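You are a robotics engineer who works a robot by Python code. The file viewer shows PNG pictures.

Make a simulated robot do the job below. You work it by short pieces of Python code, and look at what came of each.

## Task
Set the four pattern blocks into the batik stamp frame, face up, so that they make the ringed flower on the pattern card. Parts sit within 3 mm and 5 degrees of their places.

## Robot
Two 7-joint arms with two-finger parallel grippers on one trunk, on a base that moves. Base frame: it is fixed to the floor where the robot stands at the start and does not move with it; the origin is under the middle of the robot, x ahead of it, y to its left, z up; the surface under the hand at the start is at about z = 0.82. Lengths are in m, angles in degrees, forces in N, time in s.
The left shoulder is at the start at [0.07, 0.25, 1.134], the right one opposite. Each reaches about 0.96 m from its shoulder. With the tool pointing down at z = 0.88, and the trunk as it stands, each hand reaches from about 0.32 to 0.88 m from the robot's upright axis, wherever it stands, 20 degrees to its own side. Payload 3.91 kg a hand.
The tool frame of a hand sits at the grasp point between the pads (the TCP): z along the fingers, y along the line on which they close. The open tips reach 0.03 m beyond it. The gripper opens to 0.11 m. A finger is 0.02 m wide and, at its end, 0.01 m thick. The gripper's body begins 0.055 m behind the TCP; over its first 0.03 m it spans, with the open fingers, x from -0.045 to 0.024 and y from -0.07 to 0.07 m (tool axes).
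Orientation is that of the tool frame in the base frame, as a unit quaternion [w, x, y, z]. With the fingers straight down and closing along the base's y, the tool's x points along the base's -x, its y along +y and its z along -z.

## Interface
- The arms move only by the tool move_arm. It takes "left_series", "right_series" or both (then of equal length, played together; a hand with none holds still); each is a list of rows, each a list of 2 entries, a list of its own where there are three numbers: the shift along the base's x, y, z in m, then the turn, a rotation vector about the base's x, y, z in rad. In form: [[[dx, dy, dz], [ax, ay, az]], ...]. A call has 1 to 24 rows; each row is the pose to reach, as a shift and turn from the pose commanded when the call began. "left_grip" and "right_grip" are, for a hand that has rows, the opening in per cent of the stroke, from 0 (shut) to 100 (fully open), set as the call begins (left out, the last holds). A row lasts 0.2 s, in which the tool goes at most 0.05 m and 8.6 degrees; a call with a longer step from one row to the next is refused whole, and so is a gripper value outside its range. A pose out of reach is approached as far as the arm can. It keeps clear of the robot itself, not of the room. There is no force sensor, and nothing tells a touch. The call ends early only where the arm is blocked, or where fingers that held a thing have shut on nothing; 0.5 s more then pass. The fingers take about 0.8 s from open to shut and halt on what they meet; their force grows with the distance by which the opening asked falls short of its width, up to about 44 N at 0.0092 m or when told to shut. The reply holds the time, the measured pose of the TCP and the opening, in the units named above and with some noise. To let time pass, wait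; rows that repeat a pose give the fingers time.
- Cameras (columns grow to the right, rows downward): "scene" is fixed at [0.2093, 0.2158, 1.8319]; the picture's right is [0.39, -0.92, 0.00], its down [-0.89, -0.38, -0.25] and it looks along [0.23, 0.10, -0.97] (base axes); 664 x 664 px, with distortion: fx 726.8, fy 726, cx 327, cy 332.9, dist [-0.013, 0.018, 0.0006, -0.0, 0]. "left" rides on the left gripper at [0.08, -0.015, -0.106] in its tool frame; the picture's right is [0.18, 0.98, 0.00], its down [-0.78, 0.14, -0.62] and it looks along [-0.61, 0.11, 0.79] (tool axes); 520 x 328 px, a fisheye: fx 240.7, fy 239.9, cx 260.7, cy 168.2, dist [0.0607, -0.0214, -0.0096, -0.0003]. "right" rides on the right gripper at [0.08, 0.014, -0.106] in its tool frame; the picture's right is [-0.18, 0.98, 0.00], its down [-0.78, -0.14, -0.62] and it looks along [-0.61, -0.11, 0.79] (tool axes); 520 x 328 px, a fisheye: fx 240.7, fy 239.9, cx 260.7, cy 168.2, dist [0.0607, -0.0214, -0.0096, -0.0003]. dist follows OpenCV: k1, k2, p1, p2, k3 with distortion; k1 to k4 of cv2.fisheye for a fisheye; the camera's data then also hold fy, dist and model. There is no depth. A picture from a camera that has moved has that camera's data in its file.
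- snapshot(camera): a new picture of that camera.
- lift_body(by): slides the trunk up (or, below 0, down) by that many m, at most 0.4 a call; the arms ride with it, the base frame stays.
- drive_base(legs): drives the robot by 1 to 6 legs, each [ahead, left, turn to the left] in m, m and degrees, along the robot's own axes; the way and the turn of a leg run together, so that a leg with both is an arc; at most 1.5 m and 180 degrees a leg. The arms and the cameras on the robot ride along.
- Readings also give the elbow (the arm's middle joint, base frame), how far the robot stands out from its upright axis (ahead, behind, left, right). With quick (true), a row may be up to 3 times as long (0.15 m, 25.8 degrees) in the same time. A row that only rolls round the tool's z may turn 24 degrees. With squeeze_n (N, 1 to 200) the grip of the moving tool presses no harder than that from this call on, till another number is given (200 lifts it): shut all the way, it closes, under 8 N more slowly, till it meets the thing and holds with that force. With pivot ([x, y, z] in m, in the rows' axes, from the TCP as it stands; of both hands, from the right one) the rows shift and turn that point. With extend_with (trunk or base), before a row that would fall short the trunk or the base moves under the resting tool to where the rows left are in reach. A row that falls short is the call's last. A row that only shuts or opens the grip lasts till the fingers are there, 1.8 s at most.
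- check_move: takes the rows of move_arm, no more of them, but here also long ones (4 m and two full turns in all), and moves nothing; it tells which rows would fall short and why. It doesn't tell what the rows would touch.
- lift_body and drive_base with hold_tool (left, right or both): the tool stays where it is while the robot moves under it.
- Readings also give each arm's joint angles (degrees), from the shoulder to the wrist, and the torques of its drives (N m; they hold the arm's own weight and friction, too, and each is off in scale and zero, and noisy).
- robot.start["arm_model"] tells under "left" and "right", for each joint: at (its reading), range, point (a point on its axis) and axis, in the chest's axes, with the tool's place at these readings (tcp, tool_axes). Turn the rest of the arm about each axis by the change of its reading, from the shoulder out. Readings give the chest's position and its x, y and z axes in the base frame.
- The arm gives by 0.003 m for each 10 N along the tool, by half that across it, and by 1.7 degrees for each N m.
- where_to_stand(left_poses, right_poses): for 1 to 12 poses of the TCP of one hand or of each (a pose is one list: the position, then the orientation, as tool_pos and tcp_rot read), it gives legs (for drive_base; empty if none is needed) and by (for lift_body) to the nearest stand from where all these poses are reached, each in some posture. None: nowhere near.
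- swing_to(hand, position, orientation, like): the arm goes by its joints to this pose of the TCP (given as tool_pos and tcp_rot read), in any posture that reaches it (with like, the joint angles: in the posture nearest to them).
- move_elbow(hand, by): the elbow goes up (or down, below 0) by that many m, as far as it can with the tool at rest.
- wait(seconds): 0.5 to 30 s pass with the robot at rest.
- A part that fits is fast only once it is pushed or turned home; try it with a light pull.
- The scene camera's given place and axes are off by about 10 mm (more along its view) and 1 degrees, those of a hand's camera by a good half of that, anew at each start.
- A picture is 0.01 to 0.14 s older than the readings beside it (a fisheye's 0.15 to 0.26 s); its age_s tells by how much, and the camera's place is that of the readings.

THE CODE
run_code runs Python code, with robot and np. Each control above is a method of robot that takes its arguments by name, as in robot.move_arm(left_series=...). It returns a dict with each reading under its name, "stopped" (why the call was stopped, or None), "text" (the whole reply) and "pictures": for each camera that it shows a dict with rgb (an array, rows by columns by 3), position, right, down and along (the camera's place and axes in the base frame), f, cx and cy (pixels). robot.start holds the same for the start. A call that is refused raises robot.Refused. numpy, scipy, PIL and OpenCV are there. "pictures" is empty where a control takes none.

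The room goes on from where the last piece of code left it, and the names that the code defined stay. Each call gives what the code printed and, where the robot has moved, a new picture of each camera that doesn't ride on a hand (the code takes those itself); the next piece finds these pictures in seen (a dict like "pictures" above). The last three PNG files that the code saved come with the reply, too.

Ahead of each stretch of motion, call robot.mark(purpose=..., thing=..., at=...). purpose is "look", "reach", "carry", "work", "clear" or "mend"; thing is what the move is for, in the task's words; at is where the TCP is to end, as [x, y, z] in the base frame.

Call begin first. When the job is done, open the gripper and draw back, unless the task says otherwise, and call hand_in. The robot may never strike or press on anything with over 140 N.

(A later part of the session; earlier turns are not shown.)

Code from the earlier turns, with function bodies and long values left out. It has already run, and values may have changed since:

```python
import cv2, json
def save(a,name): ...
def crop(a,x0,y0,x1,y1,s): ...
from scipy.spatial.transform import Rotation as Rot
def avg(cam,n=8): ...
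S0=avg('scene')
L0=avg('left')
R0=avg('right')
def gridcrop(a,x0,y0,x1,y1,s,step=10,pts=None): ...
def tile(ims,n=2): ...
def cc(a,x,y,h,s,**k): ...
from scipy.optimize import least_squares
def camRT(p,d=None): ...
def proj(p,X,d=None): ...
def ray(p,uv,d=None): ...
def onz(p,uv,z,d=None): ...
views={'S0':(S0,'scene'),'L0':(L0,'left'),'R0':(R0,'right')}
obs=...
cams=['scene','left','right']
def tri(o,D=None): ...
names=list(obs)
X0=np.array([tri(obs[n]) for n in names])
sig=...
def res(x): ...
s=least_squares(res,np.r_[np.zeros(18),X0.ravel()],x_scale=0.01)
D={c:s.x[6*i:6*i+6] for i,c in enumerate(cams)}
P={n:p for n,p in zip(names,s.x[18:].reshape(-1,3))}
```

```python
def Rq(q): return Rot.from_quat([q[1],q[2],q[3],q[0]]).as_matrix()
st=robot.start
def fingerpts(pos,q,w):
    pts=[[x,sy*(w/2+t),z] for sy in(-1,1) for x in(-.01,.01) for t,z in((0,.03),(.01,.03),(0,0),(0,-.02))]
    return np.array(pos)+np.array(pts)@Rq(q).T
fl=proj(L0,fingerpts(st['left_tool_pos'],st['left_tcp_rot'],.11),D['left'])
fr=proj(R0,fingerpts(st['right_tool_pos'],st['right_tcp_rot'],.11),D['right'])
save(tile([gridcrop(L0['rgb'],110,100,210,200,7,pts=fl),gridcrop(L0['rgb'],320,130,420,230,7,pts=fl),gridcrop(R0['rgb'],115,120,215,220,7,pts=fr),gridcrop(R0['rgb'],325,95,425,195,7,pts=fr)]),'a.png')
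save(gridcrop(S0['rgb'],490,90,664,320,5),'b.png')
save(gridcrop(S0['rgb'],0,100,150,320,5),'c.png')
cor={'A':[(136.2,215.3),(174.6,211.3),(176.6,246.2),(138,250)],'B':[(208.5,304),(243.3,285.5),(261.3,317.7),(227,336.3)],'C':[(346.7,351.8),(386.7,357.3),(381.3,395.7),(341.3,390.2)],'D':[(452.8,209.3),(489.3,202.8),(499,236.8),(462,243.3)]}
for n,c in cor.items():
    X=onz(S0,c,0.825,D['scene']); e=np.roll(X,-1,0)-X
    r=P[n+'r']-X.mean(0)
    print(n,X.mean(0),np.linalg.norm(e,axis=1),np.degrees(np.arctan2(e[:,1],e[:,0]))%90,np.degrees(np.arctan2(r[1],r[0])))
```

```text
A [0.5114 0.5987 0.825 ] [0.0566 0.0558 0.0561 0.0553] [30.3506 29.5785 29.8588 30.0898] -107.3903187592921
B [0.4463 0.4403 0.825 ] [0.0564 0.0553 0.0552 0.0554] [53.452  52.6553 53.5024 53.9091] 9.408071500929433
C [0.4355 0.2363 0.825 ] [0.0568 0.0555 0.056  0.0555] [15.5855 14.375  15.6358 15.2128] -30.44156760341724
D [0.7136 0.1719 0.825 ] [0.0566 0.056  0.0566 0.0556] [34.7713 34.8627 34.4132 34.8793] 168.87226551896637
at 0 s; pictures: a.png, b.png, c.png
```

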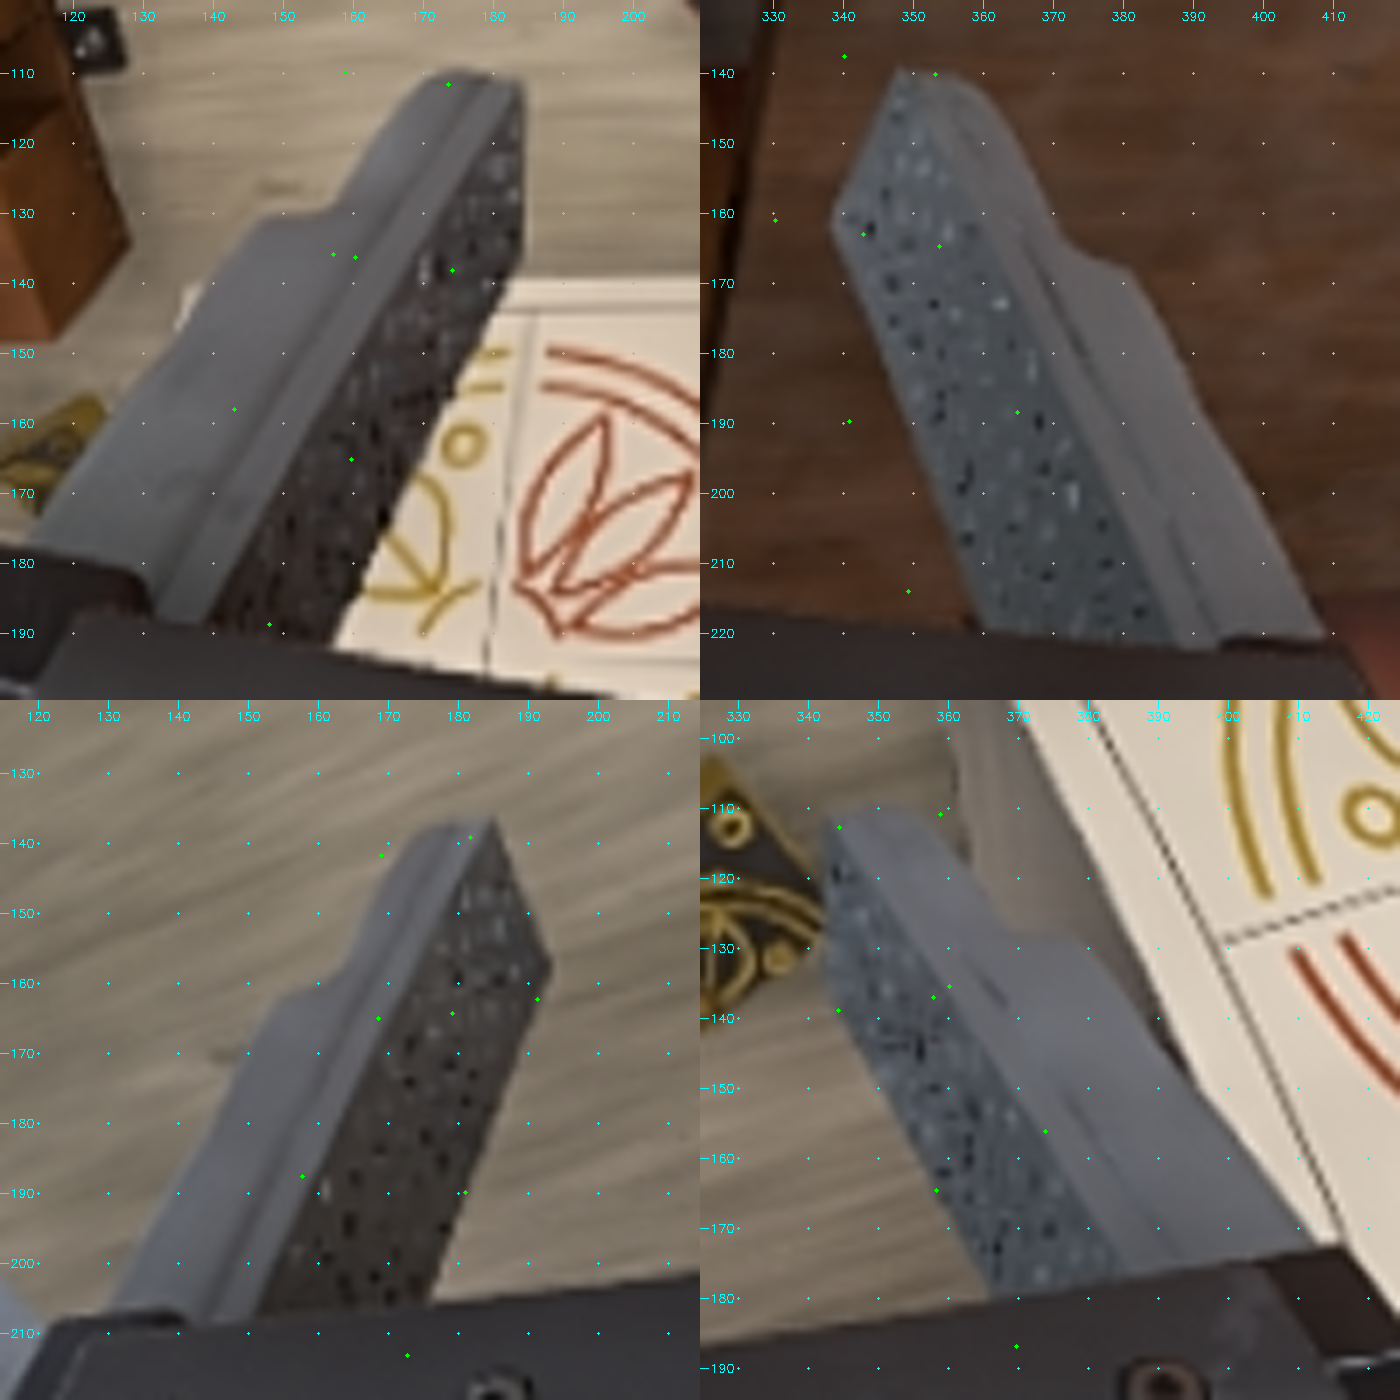

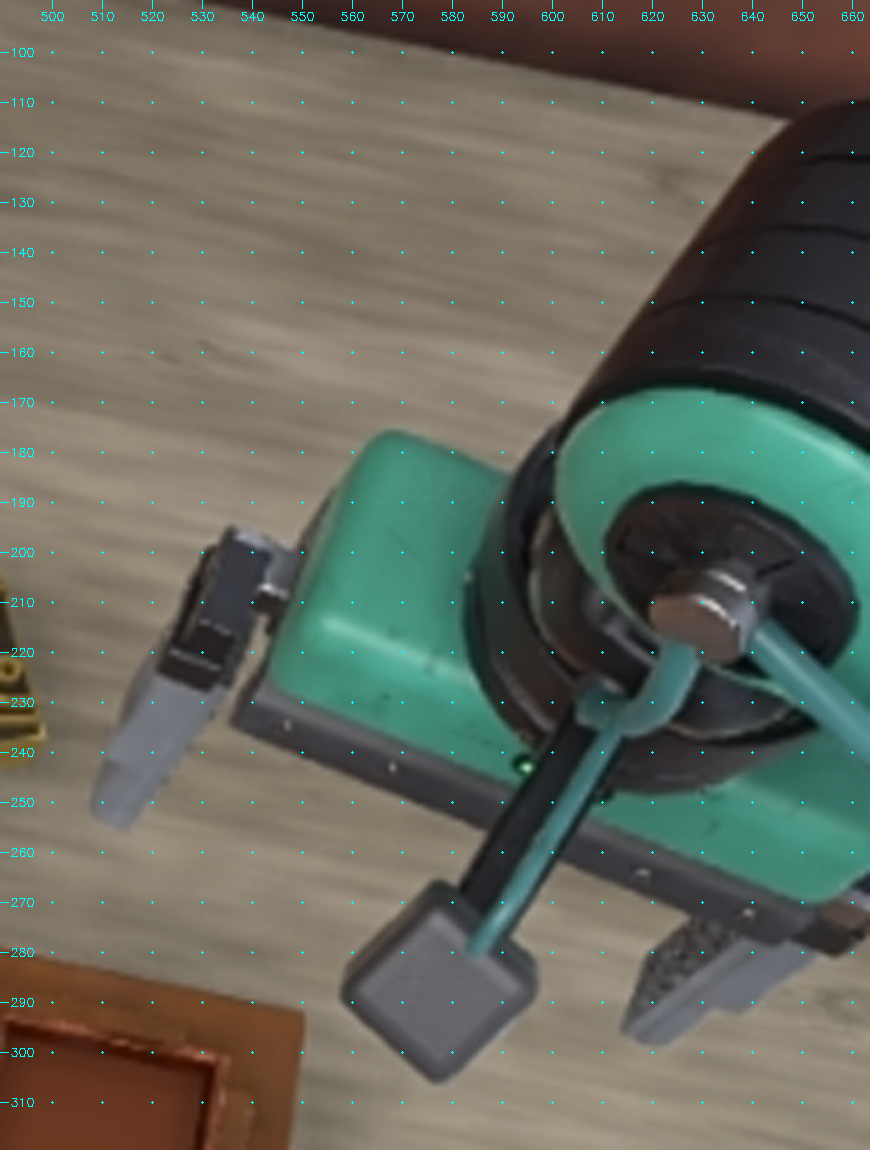

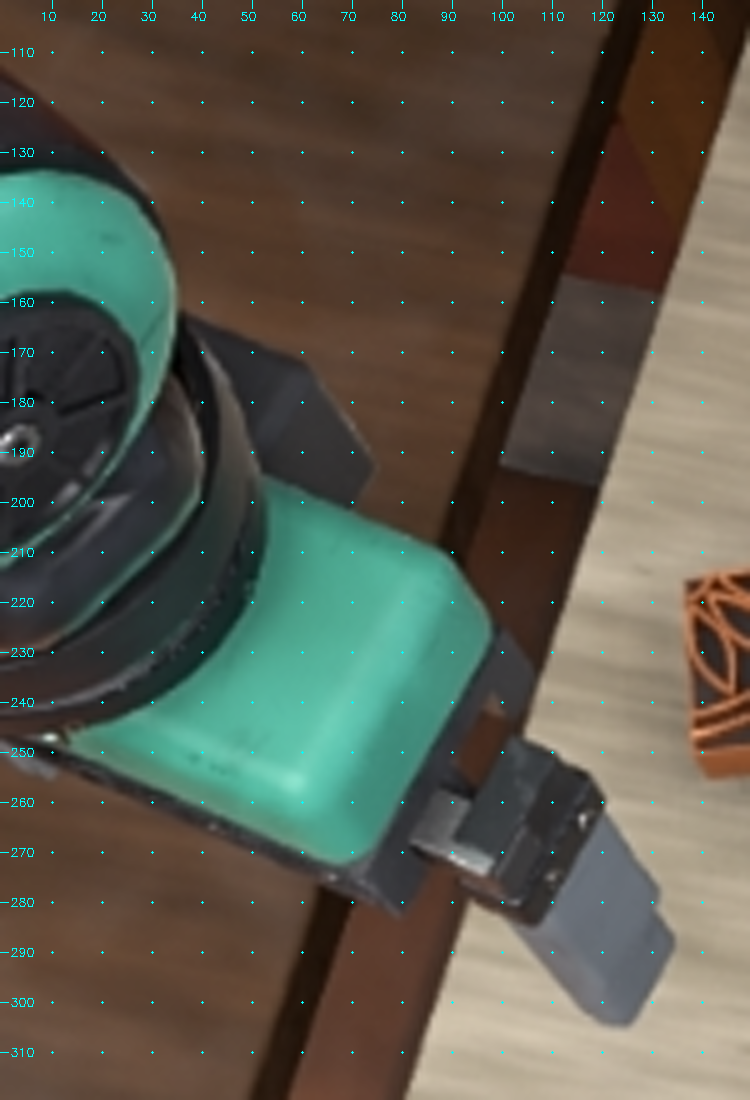

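```python
for cam in ['left','right']:
    ps=[robot.snapshot(camera=cam)['pictures'][cam] for _ in range(6)]
    print(np.array([np.r_[p['position'],p['right'],p['along']] for p in ps]))
    print(np.std(ps[0]['rgb'].astype(float)-ps[1]['rgb']))
print(robot.check_move(right_series=[[[0,0,0],[0,0,0]]]))
```

```text
[[ 0.2567  0.5014  1.3111 -0.1766  0.9843  0.0004  0.6046  0.1088 -0.7891]
 [ 0.2567  0.5014  1.3111 -0.1766  0.9843  0.0004  0.6046  0.1088 -0.7891]
 [ 0.2567  0.5014  1.3111 -0.1766  0.9843  0.0004  0.6046  0.1088 -0.7891]
 [ 0.2567  0.5014  1.3111 -0.1766  0.9843  0.0004  0.6046  0.1088 -0.7891]
 [ 0.2567  0.5014  1.3111 -0.1766  0.9843  0.0004  0.6046  0.1088 -0.7891]
 [ 0.2567  0.5014  1.3111 -0.1766  0.9843  0.0004  0.6046  0.1088 -0.7891]]
1.58050336038477
[[ 0.4946  0.0879  1.2221  0.1782  0.984  -0.0015  0.6053 -0.1109 -0.7883]
 [ 0.4946  0.0879  1.2221  0.1782  0.984  -0.0015  0.6053 -0.1109 -0.7883]
 [ 0.4946  0.0879  1.2221  0.1782  0.984  -0.0015  0.6053 -0.1109 -0.7883]
 [ 0.4946  0.0879  1.2221  0.1782  0.984  -0.0015  0.6053 -0.1109 -0.7883]
 [ 0.4946  0.0879  1.2221  0.1782  0.984  -0.0015  0.6053 -0.1109 -0.7883]
 [ 0.4946  0.0879  1.2221  0.1782  0.984  -0.0015  0.6053 -0.1109 -0.7883]]
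7.038481207003943
{'stopped': None, 'text': 'every row is in reach', 'every row is in reach': '', 'pictures': {}}
at 0 s; pictures: scene
```

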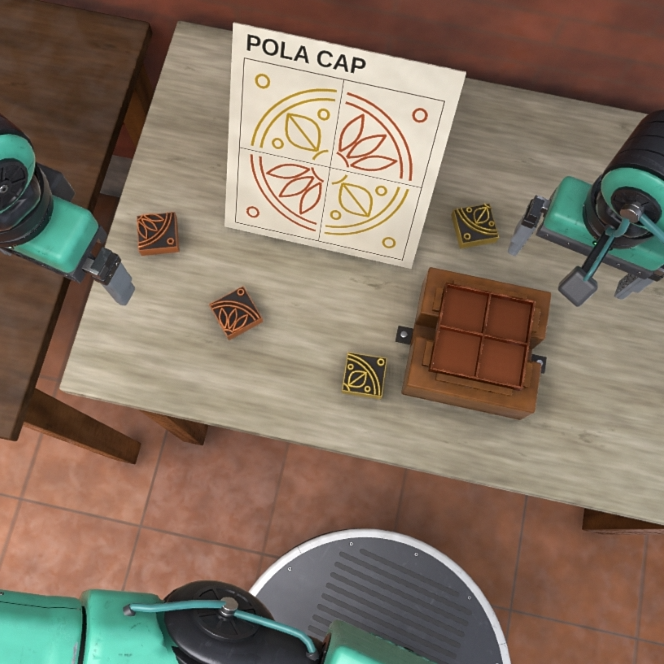

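```python
def mount(side):
    sg=1 if side=='right' else -1
    a=np.radians(10.27)*sg; b=np.radians(38)
    r=np.array([-np.sin(a),np.cos(a),0]); rad=np.array([np.cos(a),np.sin(a),0])
    al=-np.sin(b)*rad+np.array([0,0,np.cos(b)]); dn=np.cross(al,r)
    return np.array([r,dn,al]).T,np.array([0.0797,0.0145*sg,-0.106])
def toolpose(p,side):
    Rm,t=camRT(p); Rc,tc=mount(side); Rt=Rm@Rc.T; return Rt,t-Rt@tc
def toolcam(side):
    Rc,tc=mount(side); p=dict(L0); p.update(position=tc,right=Rc[:,0],down=Rc[:,1],along=Rc[:,2]); return p
TC={s:toolcam(s) for s in('left','right')}
print(toolpose(L0,'left'),toolpose(R0,'right'))
# (side, half width signed, x sign, uv)
tips=[('left',-.055,1,(183.8,111.2)),('left',-.055,-1,(184.5,135.5)),('left',.055,1,(348,139)),('left',.055,-1,(338.3,161.3)),
('right',-.055,1,(185,136.3)),('right',-.055,-1,(193.6,158)),('right',.055,1,(342.3,111)),('right',.055,-1,(342,134.5))]
def BA(verbose=True):
    global D,P,tipx
    names=list(obs); X0=np.array([P[n] if n in P else tri(obs[n],D) for n in names])
    def res(x):
        D={c:x[6*i:6*i+6] for i,c in enumerate(cams)}; X=x[19:].reshape(-1,3); r=[(x[18]-.0095)/.001]
        for c in cams: r+=list(D[c]/sig[c])
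        for sd,y,sx,uv in tips: r+=list((proj(TC[sd],[sx*x[18],y,.03],D[sd])[0]-uv)/0.7)
        for v in views:
            ii=[i for i,n in enumerate(names) if v in obs[n]]
            if ii: r+=list(((proj(views[v][0],X[ii],D[views[v][1]])-np.array([obs[names[i]][v] for i in ii]))/0.45).ravel())
        return np.array(r)
    s=least_squares(res,np.r_[np.concatenate([D[c] for c in cams]),.0095,X0.ravel()],x_scale=0.01,loss='soft_l1',f_scale=2)
    D={c:s.x[6*i:6*i+6] for i,c in enumerate(cams)}; tipx=s.x[18]
    P={n:p for n,p in zip(names,s.x[19:].reshape(-1,3))}
    print(D,tipx,s.cost)
    if verbose:
        print([np.round(proj(TC[sd],[sx*tipx,y,.03],D[sd])[0]-uv,1).tolist() for sd,y,sx,uv in tips])
        for n in names: print(n,P[n],{v:np.round(proj(views[v][0],P[n],D[views[v][1]])[0]-uv,1).tolist() for v,uv in obs[n].items()})
BA()
Rt,tt=toolpose(R0,'right')
print(proj(S0,tt+np.array([[.0095,.055,.03],[.0095,-.055,.03]])@Rt.T,D['scene']))
```

```text
(array([[-1.    ,  0.0017, -0.0018],
       [ 0.0017,  1.    ,  0.0001],
       [ 0.0018,  0.0001, -1.    ]]), array([0.3362, 0.5158, 1.205 ])) (array([[-1.    , -0.    , -0.0007],
       [-0.    ,  1.    , -0.0014],
       [ 0.0007, -0.0014, -1.    ]]), array([0.5742, 0.0733, 1.1161]))
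{'scene': array([ 0.0014, -0.0008,  0.0168,  0.0111,  0.0206, -0.0126]), 'left': array([-0.0033, -0.0008, -0.0008, -0.0115, -0.0021, -0.0085]), 'right': array([-0.0022,  0.0055, -0.0074,  0.0136,  0.    ,  0.0001])} 0.00940360788582548 18.869179255411044
[[0.4, -0.0], [-0.6, 0.5], [0.0, 0.0], [-0.0, -0.8], [-0.0, -0.0], [-0.1, -0.4], [-0.1, 0.1], [0.3, 0.6]]
Ar [0.5015 0.5623 0.8427] {'S0': [0.0, 0.1], 'L0': [0.1, 0.1]}
Br [0.4736 0.4386 0.8406] {'S0': [-0.0, -0.2], 'L0': [-0.1, -0.3]}
Cr [0.4605 0.2186 0.8378] {'S0': [-0.0, 0.1], 'L0': [0.0, 0.2]}
Cs1 [0.4377 0.2542 0.8362] {'S0': [-0.0, 0.1], 'L0': [0.0, 0.2]}
Cs2 [0.4182 0.2208 0.8381] {'S0': [-0.0, 0.1], 'L0': [0.0, 0.1]}
Dr [0.6841 0.175  0.8405] {'S0': [0.0, -0.1], 'R0': [-0.0, -0.1]}
Ds1 [0.7253 0.1871 0.8393] {'S0': [0.1, -0.1], 'R0': [0.0, -0.2]}
Ds2 [0.7194 0.1494 0.8376] {'S0': [0.0, -0.0], 'R0': [0.0, -0.1]}
Fc [0.5351 0.1077 0.8927] {'S0': [-0.1, -0.4], 'L0': [-0.0, -0.2], 'R0': [-0.3, -0.2]}
Ffl [0.5825 0.1771 0.8924] {'S0': [0.4, -0.1], 'L0': [0.3, -0.1], 'R0': [0.2, -0.2]}
Ffr [0.6063 0.0605 0.8923] {'S0': [-0.1, 0.6], 'L0': [0.0, 0.2], 'R0': [0.2, 0.5]}
Fnl [0.4656 0.1544 0.8922] {'S0': [0.0, -0.2], 'L0': [-0.1, -0.3]}
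Fnr [0.4889 0.0381 0.8935] {'S0': [-0.2, -0.1], 'L0': [-0.5, -0.5], 'R0': [0.0, 0.3]}
b1 [0.516  0.2041 0.8185] {'S0': [-0.1, 0.3], 'L0': [0.1, 0.5], 'R0': [-0.1, 0.0]}
b2 [0.554  0.0128 0.8232] {'S0': [-0.0, -0.0], 'R0': [-0.0, 0.0]}
kBR [0.6238 0.2744 0.8521] {'S0': [-0.0, 0.0], 'R0': [0.0, 0.0]}
kBL [0.5874 0.472  0.8507] {'S0': [-0.1, 0.0], 'R0': [-0.0, 0.1], 'L0': [-0.1, 0.0]}
kTR [0.7213 0.2932 1.026 ] {'S0': [-0.1, 0.1], 'R0': [-0.1, 0.2]}
kC [0.6542 0.3816 0.9394] {'S0': [-0.1, 0.1], 'R0': [0.0, 0.2]}
kcBR [0.6124 0.2305 0.8215] {'S0': [0.0, -0.2], 'R0': [-0.1, -0.2]}
kcBL [0.5626 0.5087 0.8179] {'S0': [-0.0, -0.1], 'R0': [-0.0, -0.0], 'L0': [-0.1, -0.1]}
wFR [0.6362 0.0414 0.8762] {'S0': [0.1, -0.2], 'R0': [0.1, -0.1], 'L0': [-0.0, -0.2]}
wFL [0.6026 0.2081 0.8768] {'S0': [0.2, 0.1], 'R0': [0.0, -0.2], 'L0': [0.3, 0.5]}
wNLb [0.4368 0.1747 0.8124] {'S0': [-0.0, 0.0], 'L0': [0.0, 0.0]}
[[515.7503 256.8712]
 [612.3763 296.2019]]
at 0 s; pictures: none, as the robot has not moved
```

```python
for n,c in cor.items():
    X=onz(S0,c,0.836,D['scene']); e=np.roll(X,-1,0)-X
    print(n,X.mean(0),np.linalg.norm(e,axis=1),np.degrees(np.arctan2(e[:,1],e[:,0]))%90)
K=np.array([P[k] for k in['kBR','kBL','kTR','kC','kcBR','kcBL']]);k0=K.mean(0);nn=np.linalg.svd(K-k0)[2][2]
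t,v=ray(S0,[(465.5,71.5),(233,22.5)],D['scene']);top=t+v*(((k0-t)@nn)/(v@nn))[:,None];print(top)
print('side foot',onz(R0,[(357,82),(360,100),(362,118)],0.817,D['right']))
# gripper body corners seen from the scene camera, in tool axes
print((onz(S0,[(535.5,234),(556,187),(647,279)],1.116+.057,D['scene'])-tt)@Rt,(onz(S0,[(567,175.5),(552,214)],1.116+.10,D['scene'])-tt)@Rt)
def Rpsi(psi): return Rot.from_euler('z',psi-180,degrees=True).as_matrix()@np.diag([-1.,1,-1])
cmd={'left':[np.array([0.3363,0.5157,1.205]),180.],'right':[np.array([0.5738,0.0733,1.116]),180.]}
def rel(side,pos,psi): return [(np.array(pos)-cmd[side][0]).tolist(),[0,0,float(np.radians(psi-cmd[side][1]))]]
print(robot.check_move(right_series=[rel('right',*a) for a in [((.711,.17,.95),214.7),((.711,.17,.86),214.7),((.711,.17,.97),214.7),((.63,.15,.98),160),((.559,.142,.97),101),((.559,.142,.92),101),((.55,.1,1.05),101),((.5,-.25,1.08),101)]])['text'])
print(robot.check_move(left_series=[rel('left',*a) for a in [((.447,.434,.95),143),((.447,.434,.86),143),((.447,.434,.98),143),((.57,.084,.98),101),((.57,.084,.92),101),((.57,.084,.98),101),((.436,.232,.98),105),((.436,.232,.86),105),((.436,.232,.98),105),((.512,.073,.98),11),((.512,.073,.92),11),((.512,.073,.98),11),((.47,.3,.98),110),((.511,.591,.95),210),((.511,.591,.86),210),((.511,.591,.98),210),((.5,.131,.98),101),((.5,.131,.93),101)]])['text'])
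```

```text
A [0.5097 0.5897 0.836 ] [0.0557 0.0549 0.0552 0.0544] [30.6089 29.7216 30.1043 30.2305]
B [0.4461 0.4337 0.836 ] [0.0556 0.0545 0.0544 0.0545] [53.6678 52.8146 53.7075 54.0624]
C [0.4361 0.2326 0.836 ] [0.056  0.0547 0.0552 0.0548] [15.7922 14.5228 15.8296 15.3618]
D [0.7109 0.1698 0.836 ] [0.0559 0.0552 0.0559 0.0548] [35.0132 35.0334 34.6432 35.0465]
[[0.7604 0.2594 1.0837]
 [0.7104 0.5356 1.081 ]]
side foot [[0.6405 0.2361 0.817 ]
 [0.6771 0.2424 0.817 ]
 [0.7162 0.2476 0.817 ]]
[[ 0.0213  0.0558 -0.057 ]
 [-0.0341  0.0537 -0.057 ]
 [ 0.0212 -0.0567 -0.0568]] [[-0.023   0.054  -0.1   ]
 [ 0.0193  0.0543 -0.1   ]]
right hand would fall short: row 2 (row 2: joint 2, 7 at its end (1 is at the shoulder); short by 0.01 m and 0.0 degrees; another posture of the arm reaches the last pose; with extend_with the robot looks for a place from which the rows are in reach)
left hand would fall short: row 4, 5, 6, 7, 10, 11, 12, 13 (row 4: the arm would meet the other arm; short by 0.097 m and 10.0 degrees; another posture of the arm reaches the last pose; with extend_with the robot looks for a place from which the rows are in reach)
at 0 s; pictures: scene
```

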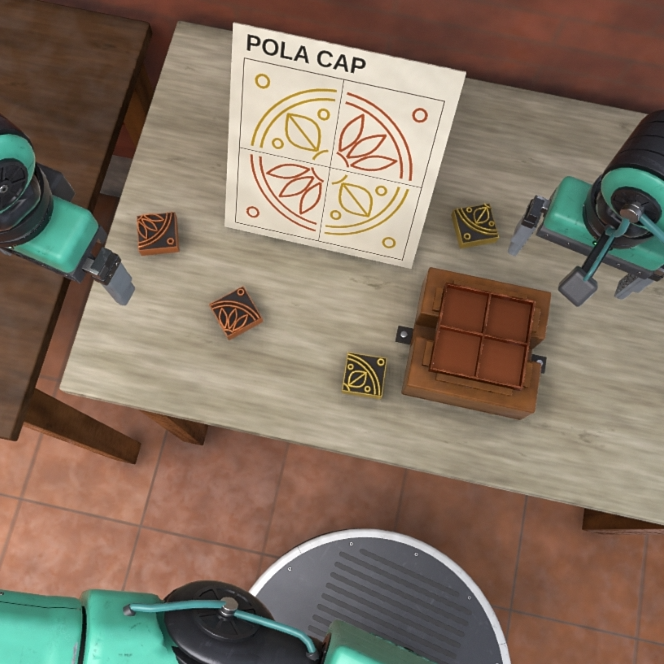

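```python
print(robot.check_move(right_series=[rel('right',*a) for a in [((.64,.11,1.05),107),((.711,.17,.95),34.8),((.711,.17,.85),34.8),((.711,.17,.97),34.8),((.6,.12,.98),70),((.512,.073,.97),101),((.512,.073,.92),101),((.512,.073,1.0),101),((.5,-.25,1.08),101)]])['text'])
print(onz(S0,[(465,78),(648,113)],.817,D['scene']))
```

```text
right hand would fall short: row 3 (row 3: joint 2 at its end (1 is at the shoulder); short by 0.011 m and 0.0 degrees; another posture of the arm reaches the last pose; with extend_with the robot looks for a place from which the rows are in reach)
[[ 0.9477  0.2716  0.817 ]
 [ 1.0088 -0.0148  0.817 ]]
at 0 s; pictures: scene
```

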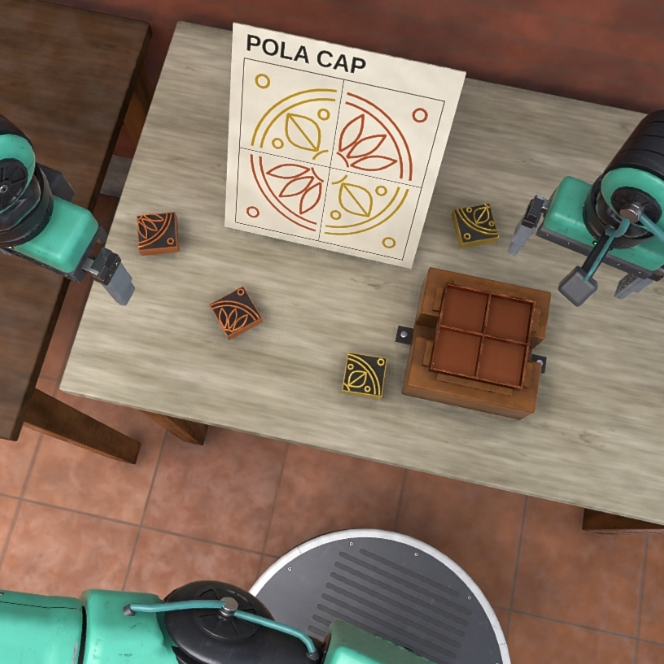

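```python
from scipy.interpolate import PchipInterpolator
def path(side,wps,vmax=0.042,wmax=8.0,n=None,smooth=True):
    pts=np.array([np.r_[cmd[side][0],cmd[side][1]]]+[np.r_[p,a] for p,a in wps])
    def cost(d): return np.maximum(np.linalg.norm(d[:,:3],axis=1)/vmax,np.abs(d[:,3])/wmax)
    c=np.r_[0,np.cumsum(cost(np.diff(pts,axis=0))+1e-6)]
    dense=PchipInterpolator(c,pts)(np.linspace(0,c[-1],600))
    cd=np.r_[0,np.cumsum(cost(np.diff(dense,axis=0))+1e-12)]
    def prof(n):
        i=np.arange(n); return np.minimum(1,np.minimum((i+1)*0.4,(n-i)*0.33))
    if n is None:
        n=1
        while prof(n).sum()<cd[-1]: n+=1
    sN=np.cumsum(prof(n)); sN=sN/sN[-1]*cd[-1]
    out=np.array([np.interp(sN,cd,dense[:,k]) for k in range(4)]).T
    return [rel(side,o[:3],o[3]) for o in out],out
log=[]
def go(wps,grip=None,vmax=0.042,**k):
    rows,out=path('left',wps,vmax=vmax)
    if grip is not None: k['left_grip']=grip
    r=robot.move_arm(left_series=rows,**k)
    cmd['left']=[out[-1,:3].copy(),out[-1,3]]
    log.append(r)
    print(len(rows),'rows; stopped:',r['stopped'],'| cmd',cmd['left'],'| meas',r['left_tool_pos'],r['left_tcp_rot'],r['left_grip_width'],r['left_joint angles'],r['left_joint torques'],r['left_elbow'])
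    if r['stopped'] or 'short' in r['text']: print(r['text'])
    return r
def look(name,side='left',n=6):
    p=avg(side,n); views[name]=(p,side); Rt,tt=toolpose(p,side)
    print(name,'tool',tt,'psi',np.degrees(np.arctan2(Rt[1,0],Rt[0,0]))%360,'z axis',Rt[:,2])
    return p
rr,ro=path('right',[((.47,-.27,1.116),180)])
lr,lo=path('left',[((.5097,.5897,.95),210.2)],n=len(rr))
print(len(rr),robot.check_move(left_series=lr,right_series=rr)['text'])
robot.mark(purpose='reach',thing='copper pattern block (leftmost)',at=[.5097,.5897,.86])
r=robot.move_arm(left_series=lr,right_series=rr,left_grip=70)
cmd['left']=[lo[-1,:3].copy(),lo[-1,3]];cmd['right']=[ro[-1,:3].copy(),ro[-1,3]]
print(r['text'])
L1=look('L1');R1=look('R1','right')
save(gridcrop(L1['rgb'],0,0,520,328,2,step=50),'a.png')
save(gridcrop(L1['rgb'],180,30,360,180,7),'b.png')
save(gridcrop(R1['rgb'],0,0,520,328,2,step=50),'c.png')
```

```text
11 every row is in reach
time_s: 3.5
left_tool_pos: [0.5094, 0.5883, 0.9529]
left_tcp_rot: [0.0, -0.259, 0.966, 0.0]
left_grip_width: 0.0771
left_joint angles: [-26.6, 112.2, 9.1, 94.7, 109.2, -70.1, 38.5]
left_joint torques: [14.3, 20.27, 7.76, -1.37, -0.2, -0.11, 0.13]
left_elbow: [0.1562, 0.6161, 1.265]
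right_tool_pos: [0.4674, -0.2713, 1.1168]
right_tcp_rot: [0.0, 0.0, 1.0, 0.0]
right_grip_width: 0.1099
right_joint angles: [106.2, 58.2, -80.6, 118.1, -71.1, 106.0, -116.7]
right_joint torques: [16.64, -2.92, 5.85, -4.57, -0.04, -0.06, 0.05]
right_elbow: [0.286, -0.5766, 1.2002]
left joints allow a turn about the tool's z of: [210.0, -160.0]
right joints allow a turn about the tool's z of: [290.0, -50.0]
trunk travel left (down, up): [-0.569, 0.371]
robot x, y, heading: [-0.0034, 0.0032, -0.1]
stands out: [0.558, 0.29, 0.693, 0.653]
chest position: [0.004, 0.0004, 1.1336]
chest axes: [[1.0, -0.0001, -0.0029], [0.0001, 1.0, -0.0006], [0.0029, 0.0006, 1.0]]
L1 tool [0.5092 0.5878 0.9516] psi 210.02977122954965 z axis [-0.001  -0.0002 -1.    ]
R1 tool [ 0.467  -0.271   1.1181] psi 180.0084741516038 z axis [-0.0014  0.0005 -1.    ]
at 3 s; pictures: scene, a.png, b.png, c.png
```

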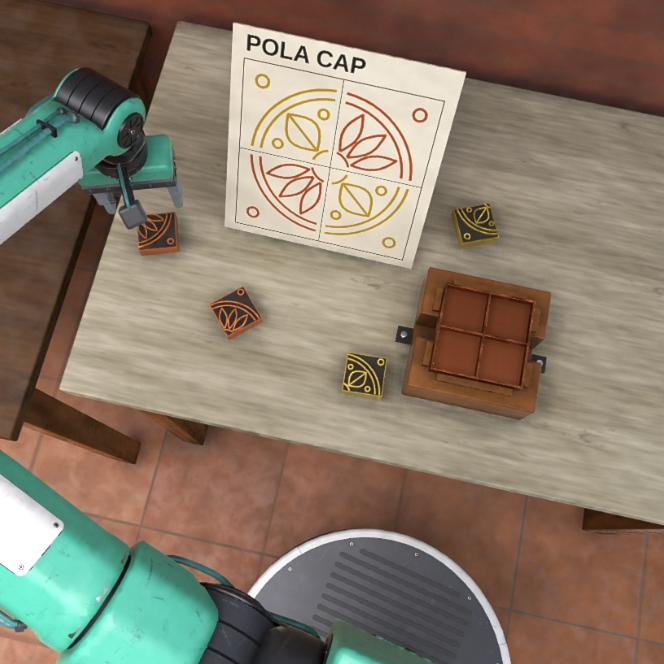

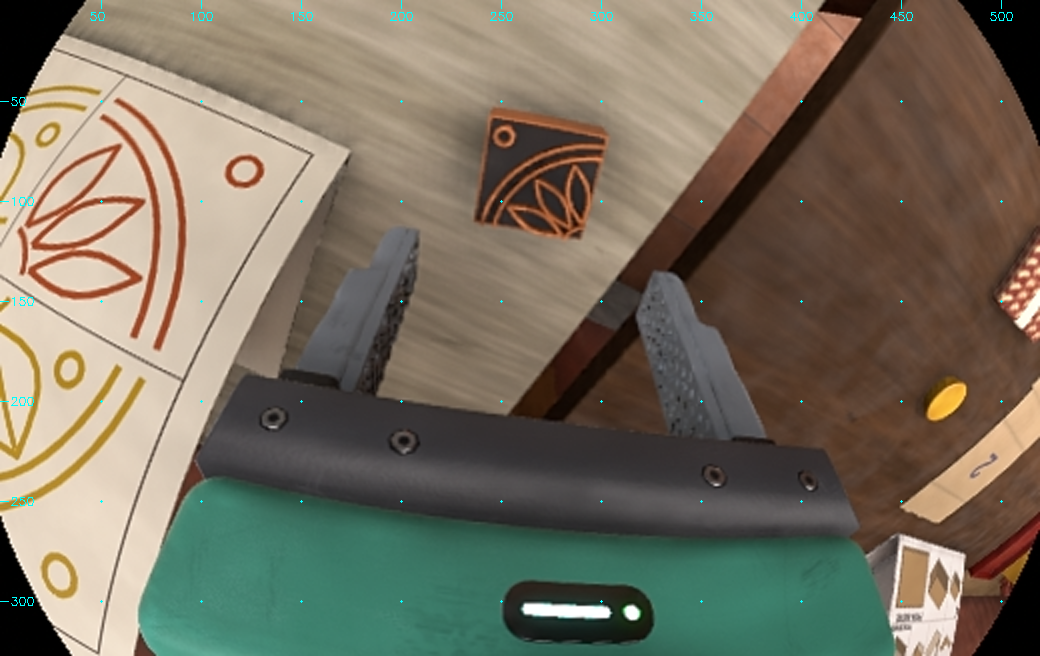

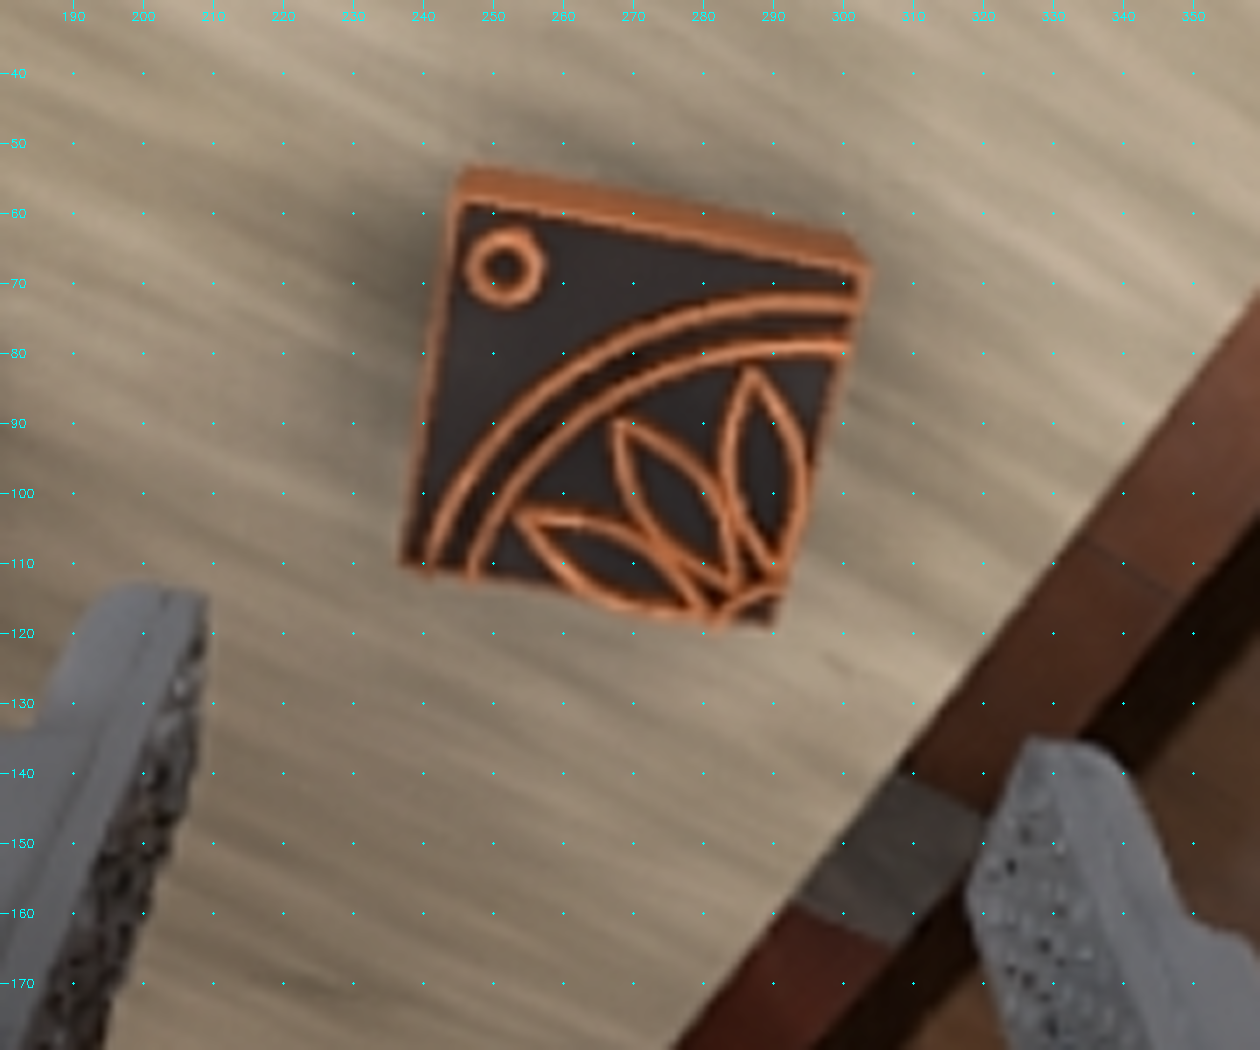

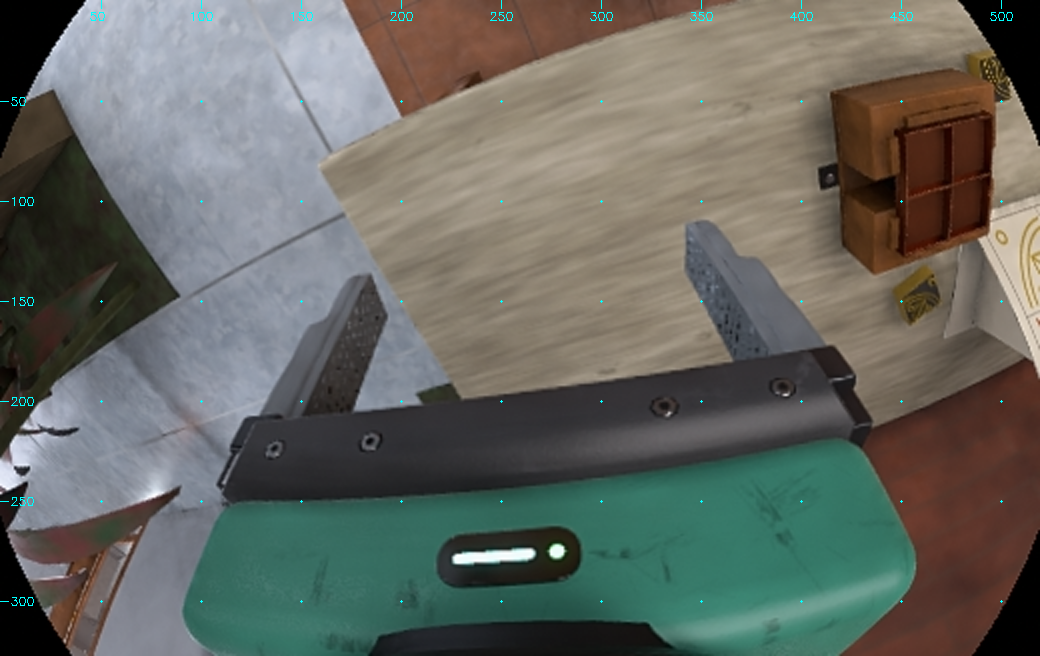

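```python
save(gridcrop(R1['rgb'],400,20,520,175,8),'a.png')
save(tile([cc(L1['rgb'],135,85,45,7),cc(L1['rgb'],60,180,45,7),cc(L1['rgb'],45,282,45,7),cc(L1['rgb'],45,60,45,7)]),'b.png')
save(gridcrop(S0['rgb'],215,55,355,250,7),'c.png')
```

```text
at 3 s; pictures: a.png, b.png, c.png
```

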